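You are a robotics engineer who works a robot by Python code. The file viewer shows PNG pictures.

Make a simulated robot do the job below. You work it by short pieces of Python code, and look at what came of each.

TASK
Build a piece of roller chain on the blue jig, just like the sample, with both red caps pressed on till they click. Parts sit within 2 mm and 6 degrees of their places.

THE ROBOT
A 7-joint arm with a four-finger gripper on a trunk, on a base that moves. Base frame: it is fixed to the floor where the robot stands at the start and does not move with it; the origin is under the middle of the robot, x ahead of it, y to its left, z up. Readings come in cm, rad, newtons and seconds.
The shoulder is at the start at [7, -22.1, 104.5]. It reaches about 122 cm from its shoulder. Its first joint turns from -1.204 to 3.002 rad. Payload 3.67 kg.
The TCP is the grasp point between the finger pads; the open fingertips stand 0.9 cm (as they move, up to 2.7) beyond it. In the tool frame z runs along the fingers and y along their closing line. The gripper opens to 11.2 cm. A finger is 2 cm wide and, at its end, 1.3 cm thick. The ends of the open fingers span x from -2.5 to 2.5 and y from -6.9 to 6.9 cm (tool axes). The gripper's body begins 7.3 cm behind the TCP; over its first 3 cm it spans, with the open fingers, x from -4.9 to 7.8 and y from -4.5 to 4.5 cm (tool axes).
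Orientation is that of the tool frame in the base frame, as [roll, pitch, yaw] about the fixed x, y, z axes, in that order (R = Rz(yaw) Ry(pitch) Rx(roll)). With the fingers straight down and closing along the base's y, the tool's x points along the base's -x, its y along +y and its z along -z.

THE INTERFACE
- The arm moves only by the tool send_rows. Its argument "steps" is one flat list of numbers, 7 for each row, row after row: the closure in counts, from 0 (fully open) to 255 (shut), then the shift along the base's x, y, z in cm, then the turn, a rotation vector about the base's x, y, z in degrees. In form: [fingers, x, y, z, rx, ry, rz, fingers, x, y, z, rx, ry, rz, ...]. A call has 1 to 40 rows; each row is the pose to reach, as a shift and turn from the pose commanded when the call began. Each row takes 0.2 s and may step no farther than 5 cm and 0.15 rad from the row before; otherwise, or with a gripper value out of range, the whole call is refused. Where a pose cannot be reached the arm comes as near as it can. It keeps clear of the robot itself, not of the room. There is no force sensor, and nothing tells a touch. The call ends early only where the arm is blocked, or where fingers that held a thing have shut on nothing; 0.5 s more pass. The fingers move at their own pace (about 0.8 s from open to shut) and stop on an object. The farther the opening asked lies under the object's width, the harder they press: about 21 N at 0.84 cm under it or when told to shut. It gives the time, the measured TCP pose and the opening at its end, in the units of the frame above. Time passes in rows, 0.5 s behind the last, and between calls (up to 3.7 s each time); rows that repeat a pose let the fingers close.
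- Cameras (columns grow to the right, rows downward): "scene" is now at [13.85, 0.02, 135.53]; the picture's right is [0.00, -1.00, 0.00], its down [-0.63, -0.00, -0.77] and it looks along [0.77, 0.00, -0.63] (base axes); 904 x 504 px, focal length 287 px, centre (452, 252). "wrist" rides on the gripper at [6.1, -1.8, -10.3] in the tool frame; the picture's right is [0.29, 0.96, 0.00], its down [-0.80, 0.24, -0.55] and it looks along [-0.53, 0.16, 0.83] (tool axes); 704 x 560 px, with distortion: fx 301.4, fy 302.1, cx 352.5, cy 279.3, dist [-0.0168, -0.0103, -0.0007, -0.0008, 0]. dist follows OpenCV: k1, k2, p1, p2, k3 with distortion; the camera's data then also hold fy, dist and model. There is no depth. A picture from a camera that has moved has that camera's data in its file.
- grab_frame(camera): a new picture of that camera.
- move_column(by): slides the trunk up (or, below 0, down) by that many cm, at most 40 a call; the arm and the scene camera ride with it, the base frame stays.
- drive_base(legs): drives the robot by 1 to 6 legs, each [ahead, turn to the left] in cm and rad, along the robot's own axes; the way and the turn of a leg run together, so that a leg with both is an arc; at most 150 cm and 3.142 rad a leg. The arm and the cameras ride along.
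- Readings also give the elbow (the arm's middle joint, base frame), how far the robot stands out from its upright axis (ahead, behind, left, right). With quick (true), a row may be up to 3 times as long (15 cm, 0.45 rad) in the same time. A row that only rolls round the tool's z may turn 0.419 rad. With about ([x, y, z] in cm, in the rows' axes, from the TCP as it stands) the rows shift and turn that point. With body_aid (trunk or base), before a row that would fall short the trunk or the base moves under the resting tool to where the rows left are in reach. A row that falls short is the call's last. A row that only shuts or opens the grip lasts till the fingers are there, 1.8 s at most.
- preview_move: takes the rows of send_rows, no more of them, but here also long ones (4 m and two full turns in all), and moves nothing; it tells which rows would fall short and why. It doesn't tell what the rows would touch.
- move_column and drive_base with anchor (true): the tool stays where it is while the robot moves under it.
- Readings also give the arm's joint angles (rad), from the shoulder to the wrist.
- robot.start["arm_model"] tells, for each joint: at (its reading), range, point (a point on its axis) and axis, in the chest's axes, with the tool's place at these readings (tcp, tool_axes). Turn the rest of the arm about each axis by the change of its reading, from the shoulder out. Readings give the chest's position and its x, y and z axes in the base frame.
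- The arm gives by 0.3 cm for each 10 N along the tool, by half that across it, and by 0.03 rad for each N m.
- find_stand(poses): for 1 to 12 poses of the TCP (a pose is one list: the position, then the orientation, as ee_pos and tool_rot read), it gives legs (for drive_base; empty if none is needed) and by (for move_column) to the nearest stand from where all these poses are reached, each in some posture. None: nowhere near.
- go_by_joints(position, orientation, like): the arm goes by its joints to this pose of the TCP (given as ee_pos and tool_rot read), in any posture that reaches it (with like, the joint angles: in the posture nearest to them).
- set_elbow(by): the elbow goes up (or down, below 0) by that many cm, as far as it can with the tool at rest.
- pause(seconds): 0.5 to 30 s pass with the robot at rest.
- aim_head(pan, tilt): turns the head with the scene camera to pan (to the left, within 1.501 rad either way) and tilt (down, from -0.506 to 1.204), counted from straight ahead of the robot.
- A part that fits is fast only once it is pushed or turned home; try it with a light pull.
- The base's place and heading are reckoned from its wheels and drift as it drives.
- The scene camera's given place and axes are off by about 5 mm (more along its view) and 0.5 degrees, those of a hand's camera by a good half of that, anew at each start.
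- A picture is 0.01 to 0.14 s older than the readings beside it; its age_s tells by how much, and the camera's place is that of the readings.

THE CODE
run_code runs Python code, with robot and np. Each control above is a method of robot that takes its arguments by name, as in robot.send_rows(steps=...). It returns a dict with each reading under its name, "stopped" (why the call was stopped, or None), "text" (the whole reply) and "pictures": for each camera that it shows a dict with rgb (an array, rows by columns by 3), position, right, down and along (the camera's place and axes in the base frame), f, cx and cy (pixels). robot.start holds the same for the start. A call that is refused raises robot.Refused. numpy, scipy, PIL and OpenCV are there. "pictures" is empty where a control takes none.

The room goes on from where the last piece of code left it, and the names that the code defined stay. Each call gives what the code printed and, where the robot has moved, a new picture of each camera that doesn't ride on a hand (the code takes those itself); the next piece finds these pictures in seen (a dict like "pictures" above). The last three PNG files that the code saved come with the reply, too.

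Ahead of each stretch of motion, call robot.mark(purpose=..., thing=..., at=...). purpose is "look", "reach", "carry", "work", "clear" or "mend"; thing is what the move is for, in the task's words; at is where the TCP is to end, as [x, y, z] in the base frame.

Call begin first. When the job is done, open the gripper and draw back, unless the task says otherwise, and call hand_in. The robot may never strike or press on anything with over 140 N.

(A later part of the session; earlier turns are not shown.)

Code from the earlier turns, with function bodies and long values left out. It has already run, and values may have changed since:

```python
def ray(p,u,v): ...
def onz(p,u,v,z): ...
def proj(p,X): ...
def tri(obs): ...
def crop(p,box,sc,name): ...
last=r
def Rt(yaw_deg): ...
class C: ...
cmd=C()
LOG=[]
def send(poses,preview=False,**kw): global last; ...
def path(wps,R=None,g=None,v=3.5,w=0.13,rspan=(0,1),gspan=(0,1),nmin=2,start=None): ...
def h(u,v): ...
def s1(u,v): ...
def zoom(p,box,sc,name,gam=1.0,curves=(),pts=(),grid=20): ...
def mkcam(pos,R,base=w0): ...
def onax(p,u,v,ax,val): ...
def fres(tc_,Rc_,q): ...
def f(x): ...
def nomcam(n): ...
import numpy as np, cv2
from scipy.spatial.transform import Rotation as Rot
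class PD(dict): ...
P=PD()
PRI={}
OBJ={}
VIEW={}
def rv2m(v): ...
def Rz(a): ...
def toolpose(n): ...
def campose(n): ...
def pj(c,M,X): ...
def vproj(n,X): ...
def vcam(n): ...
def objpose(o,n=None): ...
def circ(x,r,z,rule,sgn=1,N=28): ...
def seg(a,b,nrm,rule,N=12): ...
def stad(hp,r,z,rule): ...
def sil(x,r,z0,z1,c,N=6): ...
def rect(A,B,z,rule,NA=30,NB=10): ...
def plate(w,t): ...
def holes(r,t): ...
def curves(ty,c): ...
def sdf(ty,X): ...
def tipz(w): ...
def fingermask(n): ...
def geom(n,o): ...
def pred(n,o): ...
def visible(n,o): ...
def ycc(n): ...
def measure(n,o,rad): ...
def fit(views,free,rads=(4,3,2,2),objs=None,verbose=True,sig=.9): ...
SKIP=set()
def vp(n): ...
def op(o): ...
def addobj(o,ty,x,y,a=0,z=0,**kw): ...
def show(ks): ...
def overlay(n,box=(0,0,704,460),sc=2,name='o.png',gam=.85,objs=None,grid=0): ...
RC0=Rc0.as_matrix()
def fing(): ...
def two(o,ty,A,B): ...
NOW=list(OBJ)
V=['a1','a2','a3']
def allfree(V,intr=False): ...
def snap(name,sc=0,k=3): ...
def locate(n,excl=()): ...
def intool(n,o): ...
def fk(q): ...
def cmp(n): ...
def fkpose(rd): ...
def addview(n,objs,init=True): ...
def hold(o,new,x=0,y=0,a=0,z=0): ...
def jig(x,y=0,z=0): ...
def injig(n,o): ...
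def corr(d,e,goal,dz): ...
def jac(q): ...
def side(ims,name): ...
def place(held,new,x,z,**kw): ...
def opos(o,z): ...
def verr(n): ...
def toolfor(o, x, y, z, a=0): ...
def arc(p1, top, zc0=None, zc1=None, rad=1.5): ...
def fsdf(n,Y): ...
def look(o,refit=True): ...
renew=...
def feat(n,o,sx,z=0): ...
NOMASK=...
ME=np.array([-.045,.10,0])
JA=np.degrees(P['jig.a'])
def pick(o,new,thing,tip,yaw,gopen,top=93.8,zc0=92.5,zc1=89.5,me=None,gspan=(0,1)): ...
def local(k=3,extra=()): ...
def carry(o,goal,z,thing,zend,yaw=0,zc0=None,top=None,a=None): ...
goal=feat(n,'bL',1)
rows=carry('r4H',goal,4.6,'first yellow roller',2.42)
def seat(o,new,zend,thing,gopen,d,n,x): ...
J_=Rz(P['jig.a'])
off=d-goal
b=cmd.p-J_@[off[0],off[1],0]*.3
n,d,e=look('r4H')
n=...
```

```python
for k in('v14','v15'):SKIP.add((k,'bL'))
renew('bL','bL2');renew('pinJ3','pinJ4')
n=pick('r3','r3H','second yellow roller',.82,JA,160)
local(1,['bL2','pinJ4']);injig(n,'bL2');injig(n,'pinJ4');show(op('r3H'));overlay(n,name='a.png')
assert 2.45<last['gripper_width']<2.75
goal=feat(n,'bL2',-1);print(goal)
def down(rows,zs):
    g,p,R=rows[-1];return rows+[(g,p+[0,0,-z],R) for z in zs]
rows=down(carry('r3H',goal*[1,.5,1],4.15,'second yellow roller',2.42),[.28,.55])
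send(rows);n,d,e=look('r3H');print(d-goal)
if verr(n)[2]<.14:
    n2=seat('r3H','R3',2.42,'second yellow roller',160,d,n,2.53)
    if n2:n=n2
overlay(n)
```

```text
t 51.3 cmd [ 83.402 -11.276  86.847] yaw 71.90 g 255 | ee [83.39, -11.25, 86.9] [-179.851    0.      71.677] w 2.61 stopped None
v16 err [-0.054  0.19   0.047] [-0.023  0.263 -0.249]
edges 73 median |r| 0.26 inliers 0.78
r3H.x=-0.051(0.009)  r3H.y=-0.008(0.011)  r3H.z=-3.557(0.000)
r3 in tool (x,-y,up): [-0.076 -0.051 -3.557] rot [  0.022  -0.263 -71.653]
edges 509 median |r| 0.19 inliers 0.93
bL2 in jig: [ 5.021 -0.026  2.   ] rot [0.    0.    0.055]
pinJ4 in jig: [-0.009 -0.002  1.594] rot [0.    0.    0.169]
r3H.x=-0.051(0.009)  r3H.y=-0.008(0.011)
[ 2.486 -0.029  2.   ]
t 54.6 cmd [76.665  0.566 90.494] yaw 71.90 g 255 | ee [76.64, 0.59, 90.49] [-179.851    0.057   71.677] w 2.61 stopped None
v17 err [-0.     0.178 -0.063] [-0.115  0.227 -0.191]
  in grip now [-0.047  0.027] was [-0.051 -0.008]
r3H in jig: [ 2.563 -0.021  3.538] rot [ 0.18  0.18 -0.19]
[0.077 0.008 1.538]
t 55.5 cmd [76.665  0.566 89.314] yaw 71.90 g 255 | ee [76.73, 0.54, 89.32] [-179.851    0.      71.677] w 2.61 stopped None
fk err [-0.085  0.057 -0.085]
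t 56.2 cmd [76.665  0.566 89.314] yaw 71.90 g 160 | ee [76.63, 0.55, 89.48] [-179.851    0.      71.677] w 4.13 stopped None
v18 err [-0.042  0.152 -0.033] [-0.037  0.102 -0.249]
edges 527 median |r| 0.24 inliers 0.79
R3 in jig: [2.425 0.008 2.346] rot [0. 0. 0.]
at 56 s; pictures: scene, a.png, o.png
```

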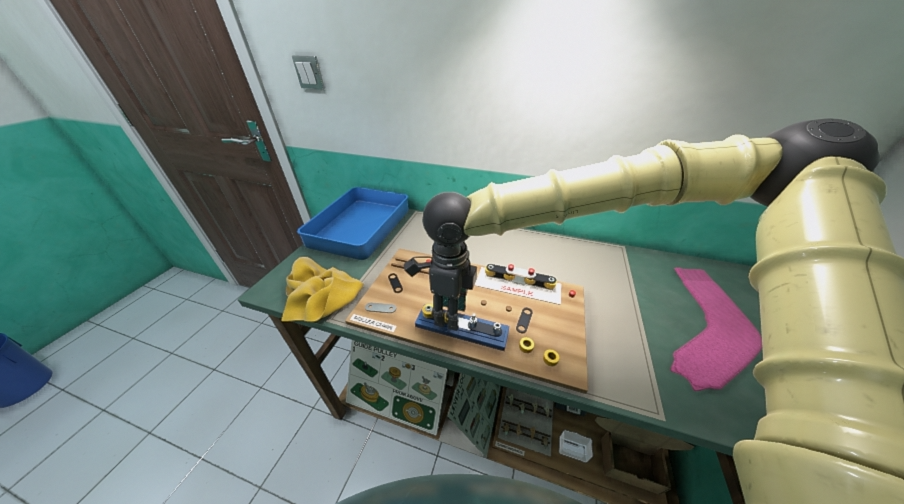

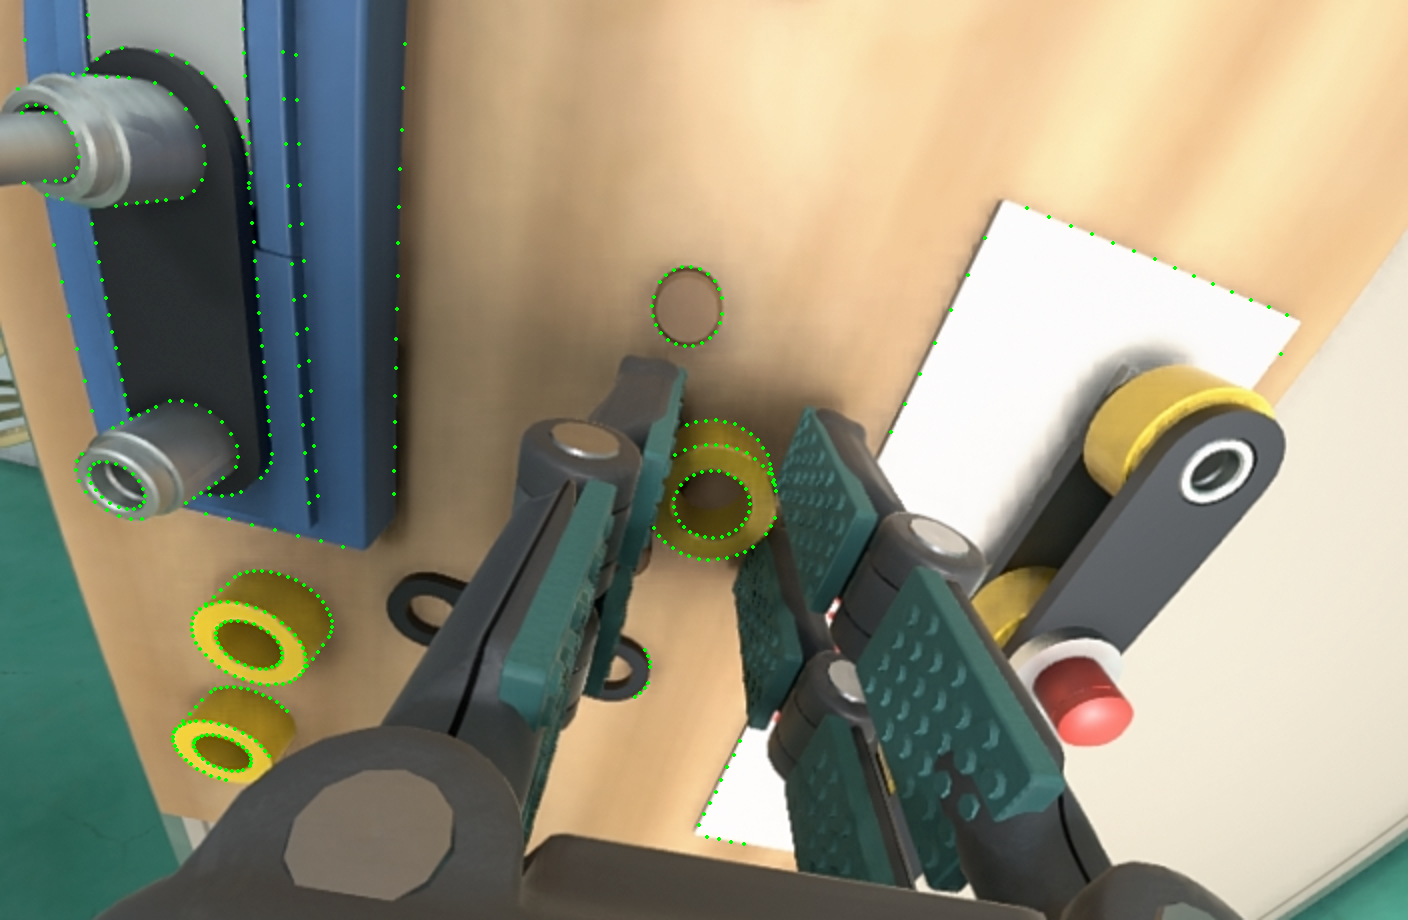

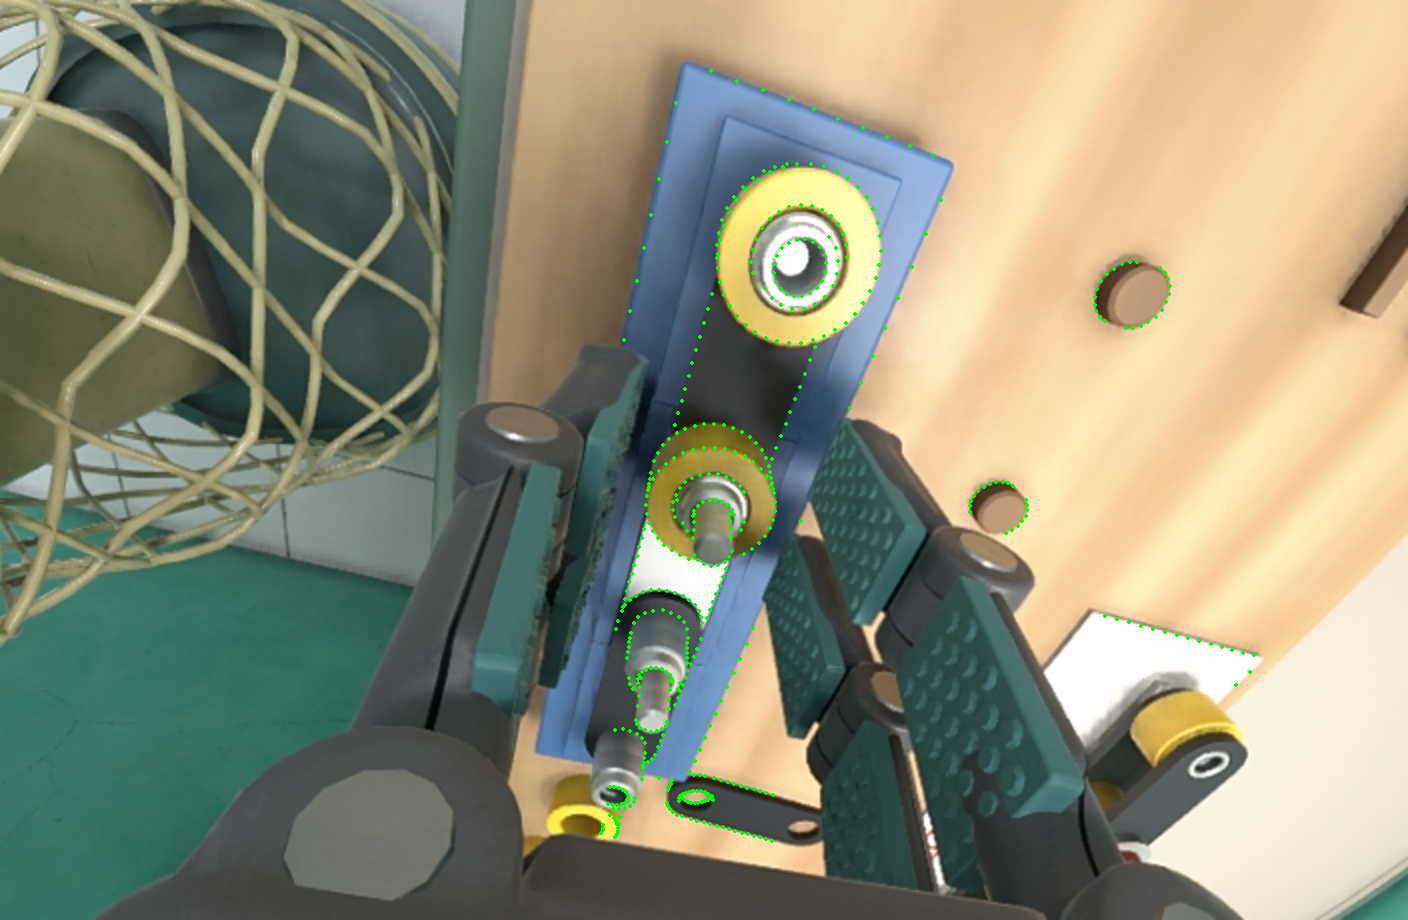

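```python
ME=np.array([-.04,.115,0])
gen=[10]
def refresh(*bases):
    out=[]
    for b in bases:
        o=[k for k in NOW if k.startswith(b)][0];gen[0]+=1;renew(o,'%s_%d'%(b,gen[0]));out.append('%s_%d'%(b,gen[0]))
    return out
def cur(b): return [k for k in NOW if k.startswith(b)][0]
def remeasure(n,*bases):
    old=[cur(b) for b in bases];new=refresh(*bases)
    for a_,b_ in zip(old,new):
        VIEW[n][VIEW[n].index(a_)]=b_
        for k in op(b_):PRI[k]=(P[k],.01 if k.endswith('.a') else .05)
    fit([n],vp(n)+sum([op(o) for o in new],[]),rads=(3,2,2))
    for o in new:injig(n,o)
V.remove('v17');P['R3.z']=P['R4.z']=2.4
remeasure(n,'bL','bR','pinJ','R4','R3')
n=pick('r2','r2H','third yellow roller',.78,JA,160)
overlay(n,name='a.png')
assert 2.45<last['gripper_width']<2.75
goal=feat(n,cur('bR'),1);print(goal)
rows=down(carry('r2H',goal*[1,.7,1],4.15,'third yellow roller',2.42),[.28,.55])
send(rows);n,d,e=look('r2H');print(d-goal);V.remove(n)
if verr(n)[2]<.14:
    n2=seat('r2H','R2',2.42,'third yellow roller',160,d,n,-2.53)
    if n2:n=n2;remeasure(n,'bL','bR','pinJ','R3','R2')
overlay(n)
```

```text
edges 531 median |r| 0.20 inliers 0.84
bL_11 in jig: [ 5.019 -0.02   2.   ] rot [ 0.     0.    -0.493]
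bR_12 in jig: [-5.063  0.037  2.   ] rot [ 0.     0.    -0.389]
pinJ_13 in jig: [-0.022 -0.008  1.594] rot [0.    0.    0.211]
R4_14 in jig: [ 7.58  -0.066  2.4  ] rot [0. 0. 0.]
R3_15 in jig: [2.428 0.01  2.4  ] rot [0. 0. 0.]
t 59.4 cmd [ 71.135 -15.093  86.807] yaw 71.90 g 255 | ee [71.11, -14.99, 86.77] [-179.851    0.      71.677] w 2.6 stopped None
v19 err [-0.052  0.144 -0.093] [ 0.005  0.167 -0.22 ]
edges 73 median |r| 0.28 inliers 0.81
r2H.x=0.011(0.009)  r2H.y=-0.001(0.011)  r2H.z=-3.377(0.000)
r2 in tool (x,-y,up): [-0.021 -0.03  -3.376] rot [ -0.006  -0.167 -71.683]
[-2.528  0.02   2.   ]
t 62.3 cmd [75.062 -4.268 90.313] yaw 71.90 g 255 | ee [75.14, -4.26, 90.44] [-179.851    0.      71.677] w 2.6 stopped None
v20 err [0.021 0.186 0.042] [ 0.043  0.223 -0.209]
  in grip now [ 0.008 -0.004] was [ 0.011 -0.001]
r2H in jig: [-2.443 -0.009  3.642] rot [ 0.225  0.028 -0.209]
[ 0.085 -0.029  1.642]
t 63.1 cmd [75.062 -4.268 89.133] yaw 71.90 g 255 | ee [75.11, -4.23, 89.11] [-179.851    0.      71.677] w 2.6 stopped None
fk err [-0.054  0.204 -0.129]
t 63.7 cmd [75.062 -4.268 89.133] yaw 71.90 g 160 | ee [75.14, -4.28, 89.07] [-179.966   -0.057   71.677] w 4.18 stopped None
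v21 err [ 0.016  0.138 -0.029] [ 0.12  -0.062 -0.198]
edges 464 median |r| 0.22 inliers 0.85
R2 in jig: [-2.453  0.018  2.402] rot [0. 0. 0.]
edges 459 median |r| 0.18 inliers 0.88
bL_16 in jig: [ 5.043 -0.02   2.   ] rot [ 0.     0.    -0.286]
bR_17 in jig: [-5.04   0.043  2.   ] rot [ 0.  0. -0.]
pinJ_18 in jig: [-0.01   0.009  1.594] rot [0.    0.    0.338]
R3_19 in jig: [2.423 0.013 2.4  ] rot [0. 0. 0.]
R2_20 in jig: [-2.45   0.02   2.402] rot [0. 0. 0.]
at 64 s; pictures: scene, a.png, o.png
```

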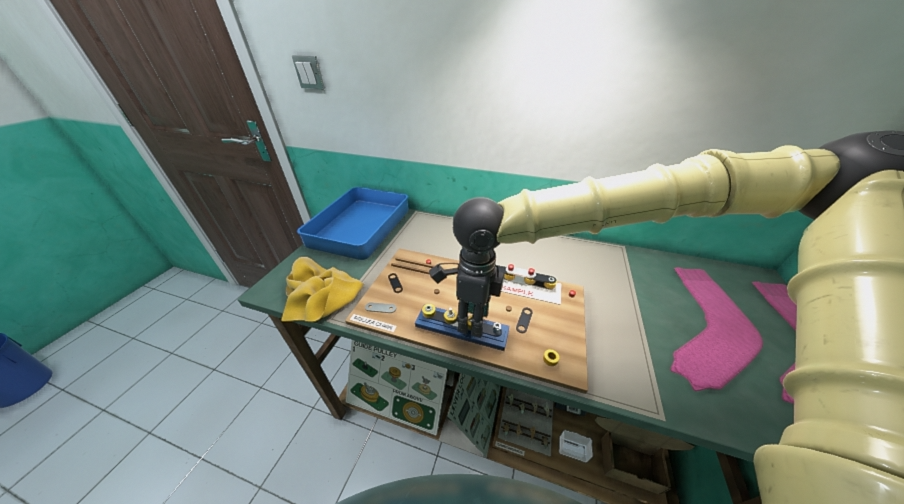

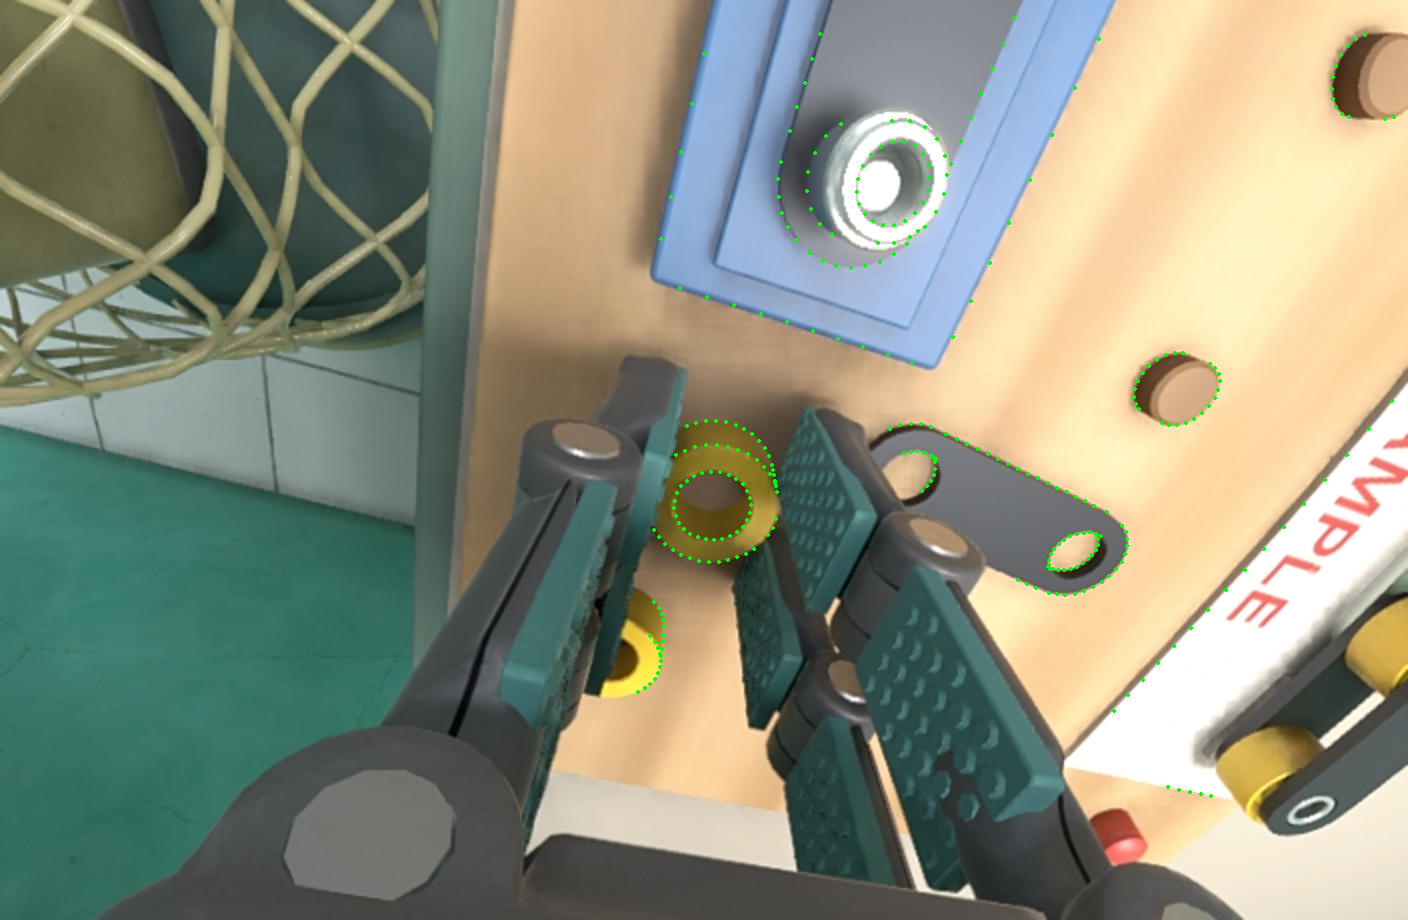

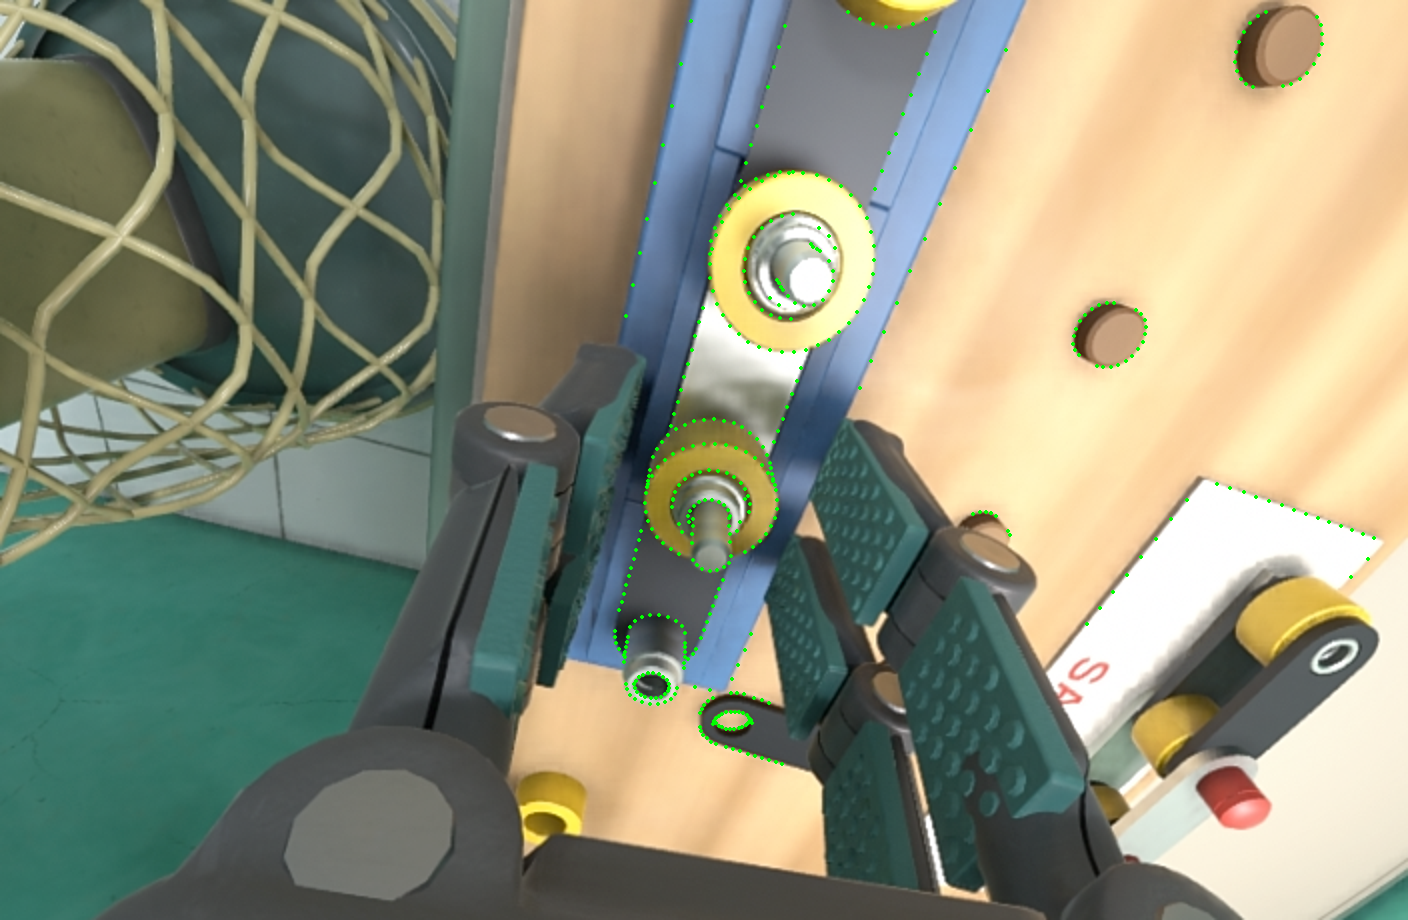

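```python
ME=np.array([-.03,.13,0])
n=pick('r1','r1H','fourth yellow roller',.78,JA,160)
overlay(n,name='a.png')
assert 2.45<last['gripper_width']<2.75
goal=feat(n,cur('bR'),-1);print(goal)
rows=down(carry('r1H',goal*[1,.7,1],4.15,'fourth yellow roller',2.42,top=93.2),[.28,.55])
send(rows);n,d,e=look('r1H');print(d-goal);V.remove(n)
if verr(n)[2]<.14:
    n2=seat('r1H','R1',2.42,'fourth yellow roller',165,d,n,-7.59)
    if n2:n=n2;remeasure(n,'bR','pinJ','R1','R2')
overlay(n)
```

```text
t 66.7 cmd [ 68.252 -19.419  86.807] yaw 71.90 g 255 | ee [68.49, -19.43, 87.27] [-179.45     0.057   71.734] w 4.18 stopped None
v22 err [0.231 0.244 0.418] [ 0.053  0.511 -0.269]
edges 92 median |r| 0.25 inliers 0.87
r1H.x=-0.174(0.008)  r1H.y=0.194(0.008)  r1H.z=-3.888(0.000)
r1 in tool (x,-y,up): [-0.183  0.178 -3.89 ] rot [ -0.054  -0.511 -71.634]
Traceback (most recent call last):
  File "code45", line 5, in <module>
    assert 2.45<last['gripper_width']<2.75
           ^^^^^^^^^^^^^^^^^^^^^^^^^^^^^^^
AssertionError
at 67 s; pictures: scene, a.png
```

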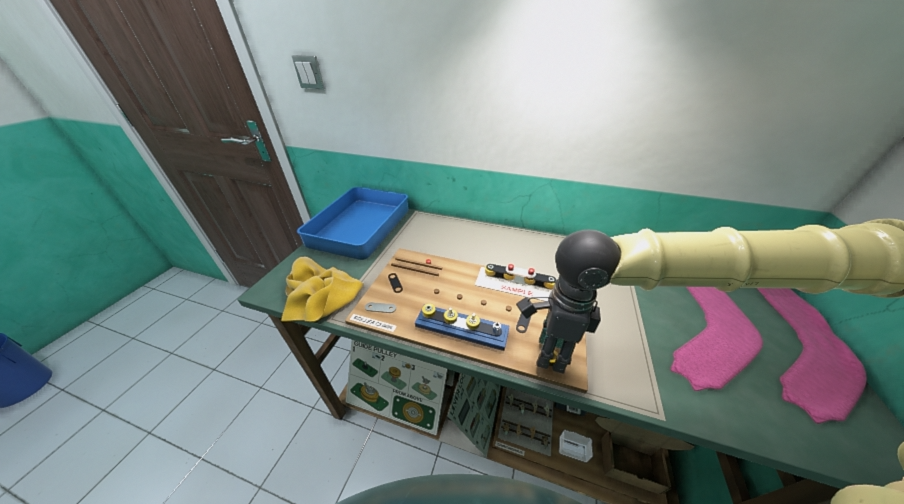

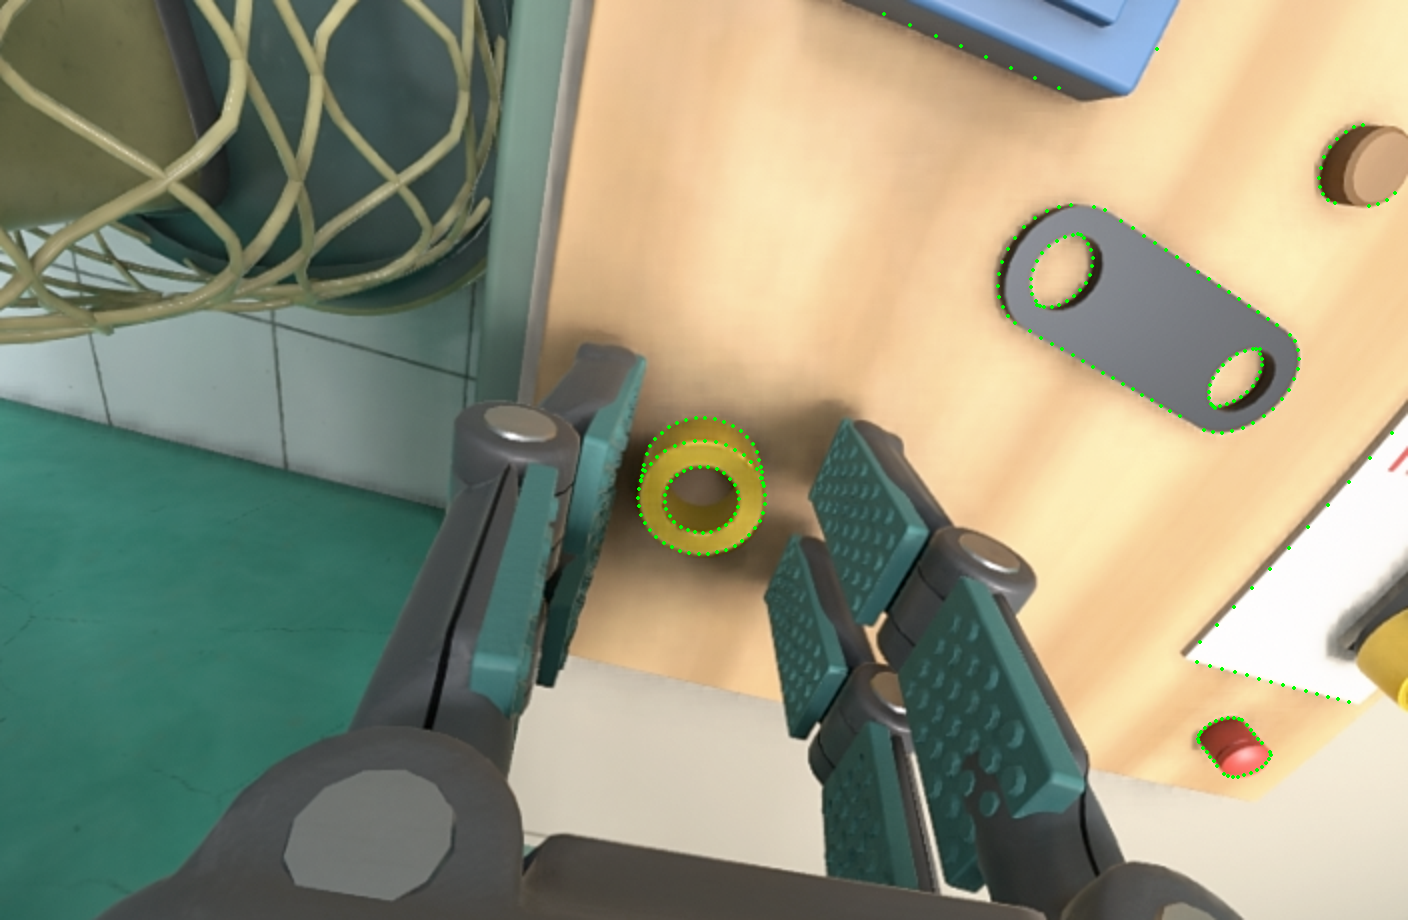

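```python
print(last['text'])
print(robot.preview_move(steps=[160,0,0,0,0,0,0])['text'])
print(robot.preview_move(steps=[160,-.25,-.1,-.4,0,0,0])['text'])
for l in LOG[-6:]:print(l[3]['joint angles'],l[3]['elbow'],l[3]['trunk travel left (down, up)'])
```

```text
time: 66.7
ee_pos: [68.49, -19.43, 87.27]
tool_rot: [-3.132, 0.001, 1.252]
gripper_width: 4.18
joint angles: [1.99, 1.052, 1.253, 2.508, 1.742, 1.438, 0.157]
elbow: [57.51, -65.74, 115.36]
out of reach, approached as far as the arm can: row 13 (row 13: joint 4 at its end (1 is at the shoulder); short by 0.5 cm and 0.0 rad)
joints allow a turn about the tool's z of: [2.793, -3.142]
trunk travel left (down, up): [-49.3, 34.7]
robot x, y, heading: [24.02, -0.0, 0.0]
stands out: [49.9, 28.0, 30.0, 74.0]
chest position: [23.9, -0.04, 104.44]
chest axes: [[1.0, -0.0031, -0.0002], [0.0031, 1.0, 0.0005], [0.0002, -0.0005, 1.0]]
head pan, tilt: [0.003, 0.686]
every row is in reach
every row is in reach
[1.955, 0.55, 1.326, 2.208, 1.817, 1.349, 0.337] [74.1, -46.23, 121.32] [-49.3, 34.7]
[1.96, 0.927, 1.264, 2.445, 1.731, 1.401, 0.215] [62.64, -61.82, 116.57] [-49.3, 34.7]
[1.977, 0.658, 1.328, 2.281, 1.829, 1.375, 0.304] [70.96, -51.52, 120.85] [-49.3, 34.7]
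[1.965, 0.654, 1.312, 2.285, 1.806, 1.363, 0.311] [71.44, -51.01, 120.32] [-49.3, 34.7]
[1.967, 0.656, 1.312, 2.288, 1.801, 1.36, 0.312] [71.04, -51.5, 120.27] [-49.3, 34.7]
[1.99, 1.052, 1.253, 2.508, 1.742, 1.438, 0.157] [57.51, -65.74, 115.36] [-49.3, 34.7]
at 67 s; pictures: scene
```

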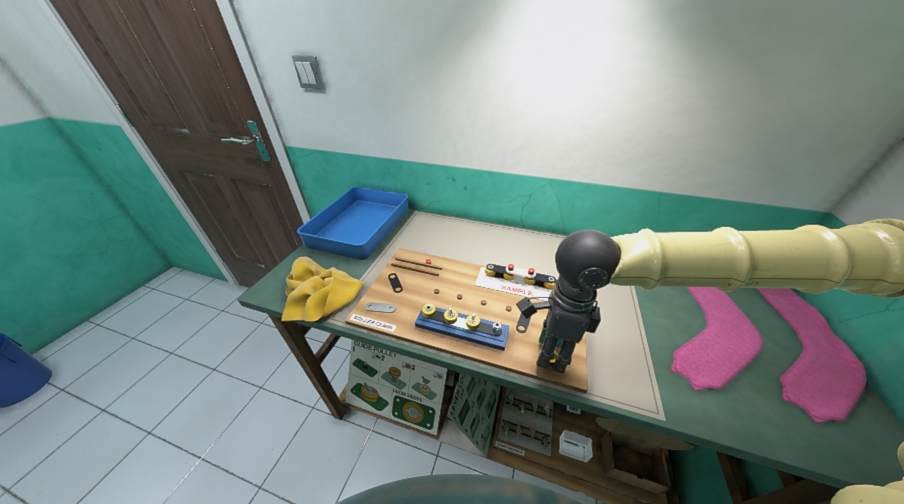

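```python
for dx in(-.5,-1,-2,-4): print(dx,robot.preview_move(steps=[160,dx,0,0,0,0,0])['text'][:160])
NOW.remove('r1H');NOW.append('r1');VIEW['v22']=list(NOW)
nominal=(cmd.p.copy(),cmd.R)
# assume the commanded pose is now the one reached
cmd.p=cmd.p+verr('v22')-ME;cmd.R=Rot.from_rotvec(np.radians([0.05,.42,0]))*cmd.R;cmd.g=160
tp=cmd.p+[-.1,-.14,-.42];tR=Rot.from_rotvec(np.radians([0,.5,0]))*cmd.R
rows=[(160,tp,tR),(255,tp,tR)]
print(send(rows,preview=True)['text'])
r=send(rows);print(r['text'])
hold('r1','r1H',z=-3.47)
n=look(None);P['r1H.z']=P['z0']-toolpose(n)[0][2];fit([n],op('r1H'),objs=['r1H']);show(op('r1H')+['r1H.z']);intool(n,'r1');overlay(n)
```

```text
-0.5 would fall short: row 1 (row 1: joint 4 at its end (1 is at the shoulder); short by 0.4 cm and 0.0 rad; the last pose is in reach with the trunk moved by -5.0 c
-1 would fall short: row 1 (row 1: joint 4 at its end (1 is at the shoulder); short by 1.0 cm and 0.0 rad; the last pose is in reach with the trunk moved by -5.0 c
-2 would fall short: row 1 (row 1: joint 4 at its end (1 is at the shoulder); short by 1.9 cm and 0.0 rad; the last pose is in reach with the trunk moved by -10.0 
-4 would fall short: row 1 (row 1: joint 4 at its end (1 is at the shoulder); short by 3.9 cm and 0.0 rad; the last pose is in reach with the trunk moved by -15.0 
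every row is in reach
t 67.4 cmd [ 68.413 -19.446  86.805] yaw 71.90 g 255 | ee [68.26, -19.48, 86.73] [-178.992    0.172   71.734] w 2.63 stopped None
time: 67.4
ee_pos: [68.26, -19.48, 86.73]
tool_rot: [-3.124, 0.003, 1.252]
gripper_width: 2.63
joint angles: [1.983, 1.054, 1.246, 2.508, 1.738, 1.435, 0.155]
elbow: [57.2, -65.77, 114.79]
joints allow a turn about the tool's z of: [2.793, -3.142]
trunk travel left (down, up): [-49.3, 34.7]
robot x, y, heading: [24.02, -0.0, 0.0]
stands out: [49.9, 28.0, 30.0, 74.1]
chest position: [23.9, -0.04, 104.44]
chest axes: [[1.0, -0.0029, -0.0001], [0.0029, 1.0, 0.0004], [0.0001, -0.0004, 1.0]]
head pan, tilt: [0.003, 0.686]
v23 err [-0.058  0.196 -0.085] [ 0.001  0.083 -0.269]
edges 75 median |r| 0.30 inliers 0.83
r1H.x=-0.117(0.009)  r1H.y=-0.018(0.010)  r1H.z=-3.383(0.000)
r1 in tool (x,-y,up): [-0.064  0.057 -3.384] rot [ -0.056  -1.003 -71.633]
at 67 s; pictures: scene, o.png
```

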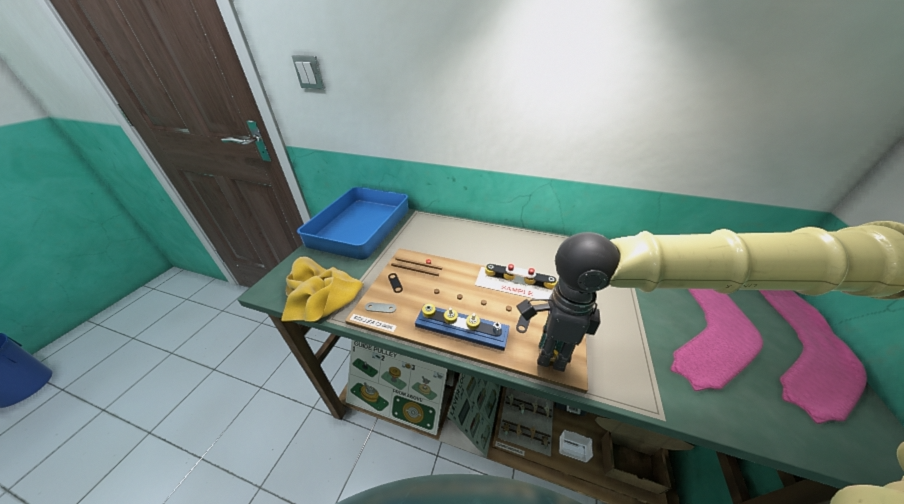

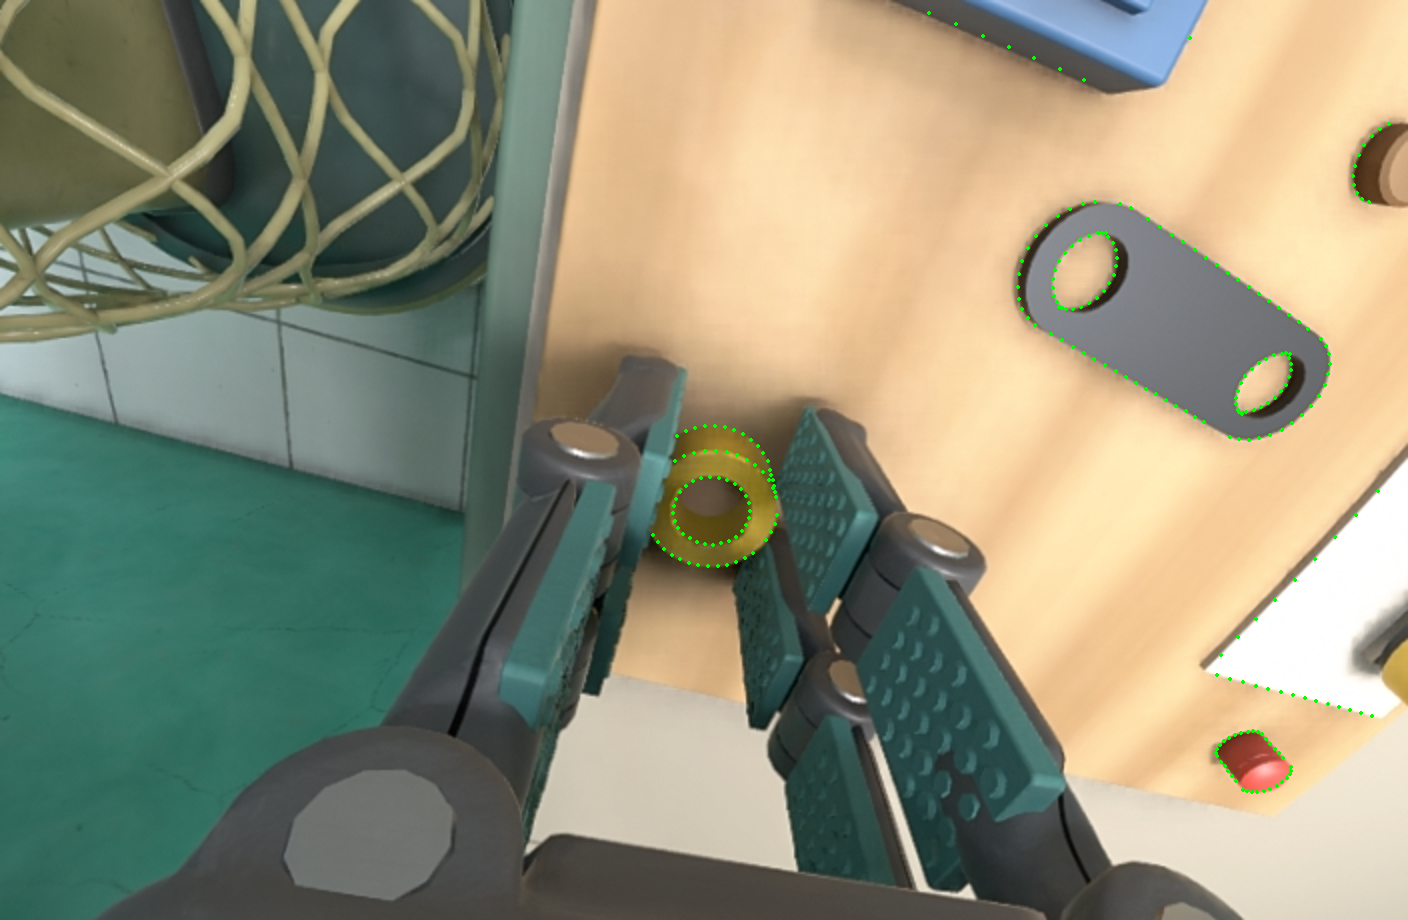

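```python
_send=send
def send(poses,preview=False,**kw):
    if not preview:
        t=_send(poses,preview=True)['text']
        assert t.startswith('every row'),t
    r=_send(poses,preview,**kw)
    if not preview: assert 'out of reach' not in r['text'],r['text']
    return r
goal=feat(n,cur('bR'),-1);print(goal)
ME=np.array([-.04,.16,-.03])
rows=down(carry('r1H',goal*[1,.7,1],4.5,'fourth yellow roller',2.42,top=93.2),[.38])
send(rows);n,d,e=look('r1H','keep');print(d-goal);overlay(n)
```

```text
[-7.575  0.043  2.   ]
t 70.1 cmd [73.503 -8.978 90.87 ] yaw 71.90 g 255 | ee [73.52, -8.99, 90.58] [179.966  -0.115  71.62 ] w 2.63 stopped None
v24 err [ 0.047  0.031 -0.189] [ 0.106 -0.07  -0.307]
  in grip now [-0.115 -0.017] was [-0.117 -0.018]
r1H in jig: [-7.661 -0.094  3.961] rot [-0.033 -0.123 -0.307]
[-0.086 -0.137  1.961]
at 70 s; pictures: scene, o.png
```

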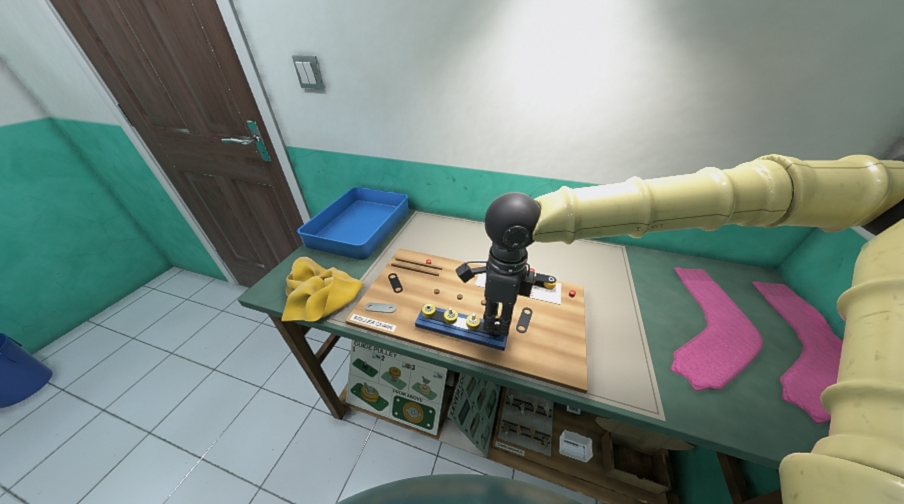

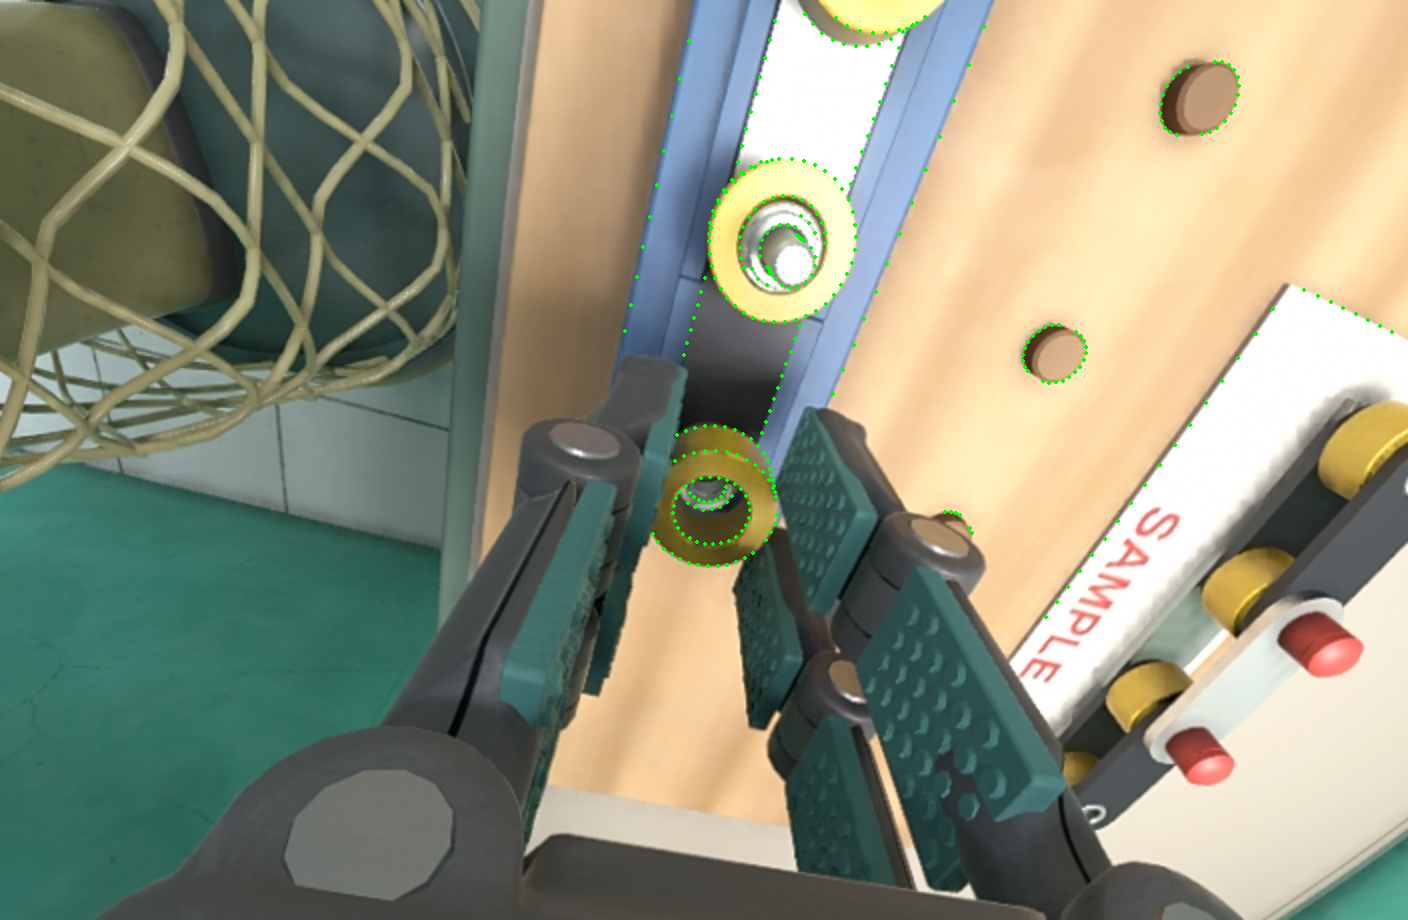

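```python
ME=np.array([0.0,.10,-.1])
def seat(o,new,zend,thing,gopen,d,n,x,lim=.25):
    tp=cmd.p+[0,0,zend-(d[2]-verr(n)[2]+ME[2])]
    r=send(path([tp],v=.6));ez=fkpose(r)[0]-cmd.p-ME;print('fk err',ez)
    if ez[2]>lim: print('NOT SEATED');return None
    robot.mark(purpose='clear',thing=thing,at=list(cmd.p+[0,0,4]))
    send([(gopen,tp,cmd.R)])
    place(o,new,x,zend,more=[new+'.z']);PRI[new+'.z']=(zend,.15)
    n=look(None);NOMASK.add((n,new));fit([n],vp(n)+op(new)+[new+'.z']);injig(n,new);return n
tp,tR=toolfor('r1H',goal[0],goal[1]*.7,4.02);tp=tp-ME
send(down([(255,tp,tR)],[.22,.45]));n,d,e=look('r1H');print(d-goal);V.remove(n)
if d[2]<3.72:
    n2=seat('r1H','R1',2.42,'fourth yellow roller',165,d,n,-7.59)
    if n2:n=n2;remeasure(n,'bR','pinJ','R1','R2')
overlay(n)
```

```text
t 70.9 cmd [73.463 -8.921 90.39 ] yaw 71.90 g 255 | ee [73.55, -9.07, 90.29] [-179.909   -0.115   71.62 ] w 2.63 stopped None
v25 err [ 0.038  0.039 -0.125] [ 0.026 -0.023 -0.295]
  in grip now [-0.117 -0.021] was [-0.115 -0.017]
r1H in jig: [-7.62  -0.025  3.545] rot [-0.014 -0.032 -0.295]
[-0.045 -0.068  1.544]
t 71.8 cmd [73.463 -8.921 89.24 ] yaw 71.90 g 255 | ee [73.49, -8.99, 89.26] [179.966  -0.115  71.62 ] w 2.63 stopped None
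fk err [ 0.023 -0.079  0.09 ]
t 72.3 cmd [73.463 -8.921 89.24 ] yaw 71.90 g 165 | ee [73.51, -8.94, 89.23] [179.966  -0.115  71.62 ] w 3.96 stopped None
v26 err [ 0.     0.064 -0.042] [ 0.07  -0.032 -0.312]
edges 358 median |r| 0.27 inliers 0.83
R1 in jig: [-7.588  0.025  2.355] rot [0. 0. 0.]
edges 358 median |r| 0.19 inliers 0.87
bR_21 in jig: [-5.065  0.043  2.   ] rot [0.   0.   0.25]
pinJ_22 in jig: [-0.012 -0.004  1.594] rot [0.    0.    0.345]
R1_23 in jig: [-7.601  0.017  2.355] rot [0. 0. 0.]
R2_24 in jig: [-2.486  0.007  2.402] rot [0. 0. 0.]
at 72 s; pictures: scene, o.png
```

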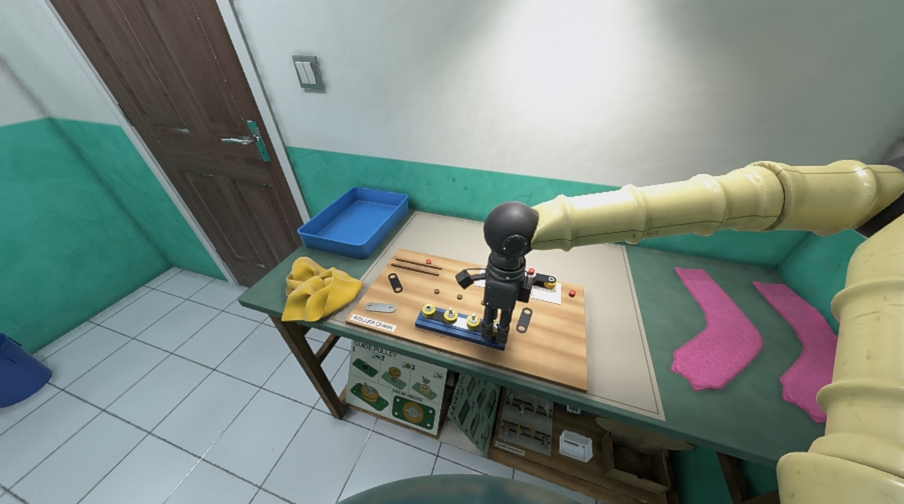

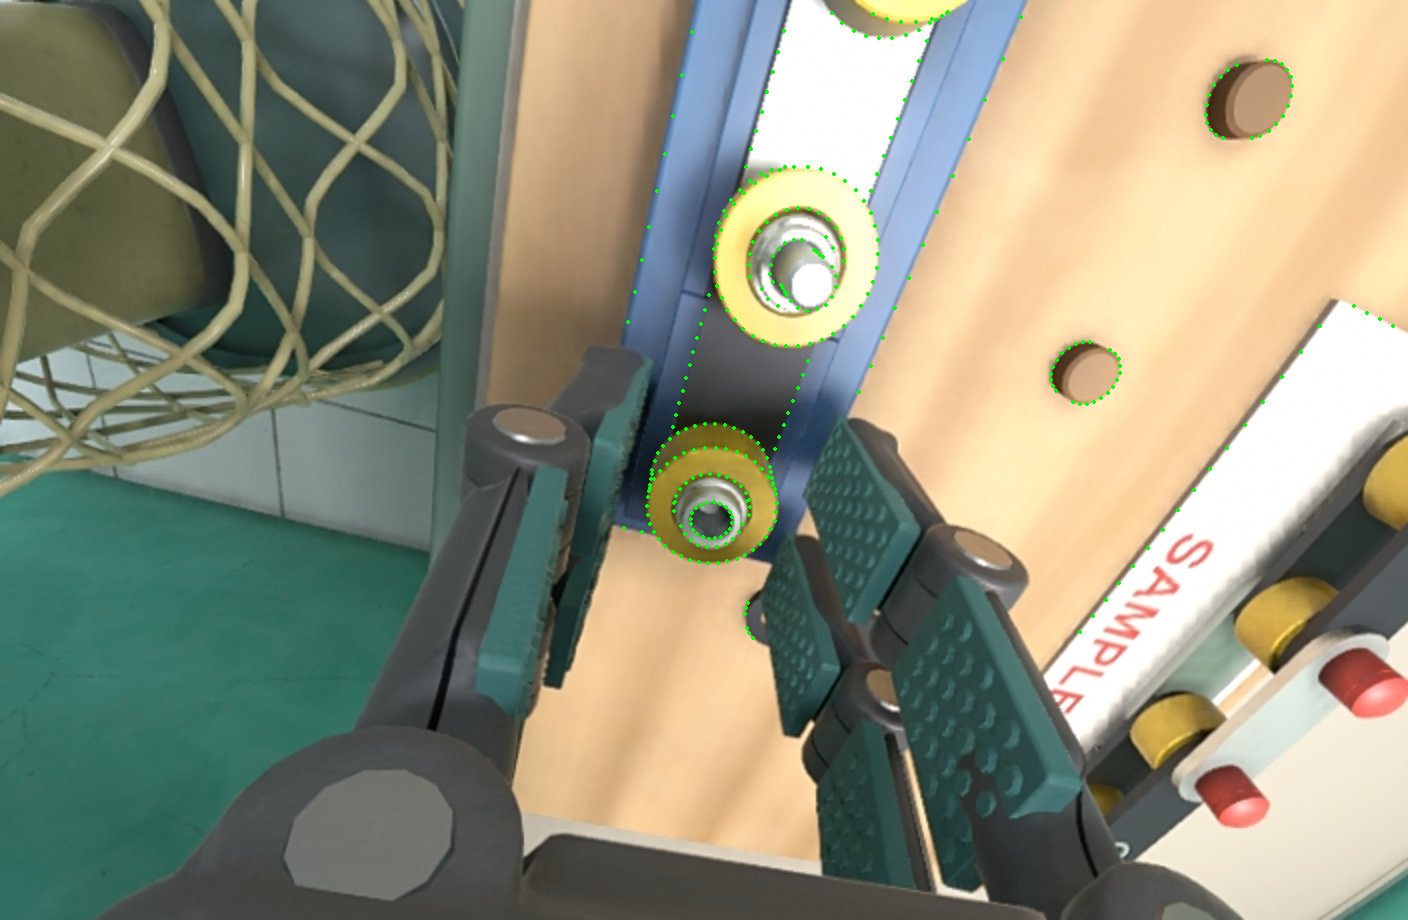

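```python
P[cur('R1')+'.z']=2.4
TCc=mkcam([P['he.x'],P['he.y'],P['he.z']],Rot.from_matrix(rv2m([P['he.rx'],P['he.ry'],P['he.rz']])@RC0))
for q,x in zip([(403.5,203),(387.3,243),(379,262.5),(366.7,294)],[2.468,.509,-.509,-2.468]):print(onax(TCc,*q,0,x))
ME=np.array([0.0,.08,-.07])
n=pick('k1','k1H','first black inner plate',.09,np.degrees(P['k1.a'])+.2,181,top=93.0,zc0=92.0,zc1=88.5)
overlay(n);overlay(n,(290,140,450,360),5,'a.png',.7)
```

```text
[2.468 1.342 2.695]
[0.509 1.35  2.734]
[-0.509  1.303  2.63 ]
[-2.468  1.345  2.716]
t 77.7 cmd [ 77.901 -16.083  86.187] yaw 154.34 g 255 | ee [77.88, -16.31, 86.16] [179.909  -0.057 154.298] w 2.42 stopped None
v27 err [-0.086  0.078  0.015] [ 0.088 -0.074 -0.107]
edges 86 median |r| 0.10 inliers 0.95
k1H.x=-0.034(0.007)  k1H.y=0.001(0.008)  k1H.a=-0.068(0.167)  k1H.z=-2.865(0.000)
k1 in tool (x,-y,up): [-0.075 -0.034 -2.865] rot [ 0.111 -0.028 -0.093]
at 78 s; pictures: scene, o.png, a.png
```

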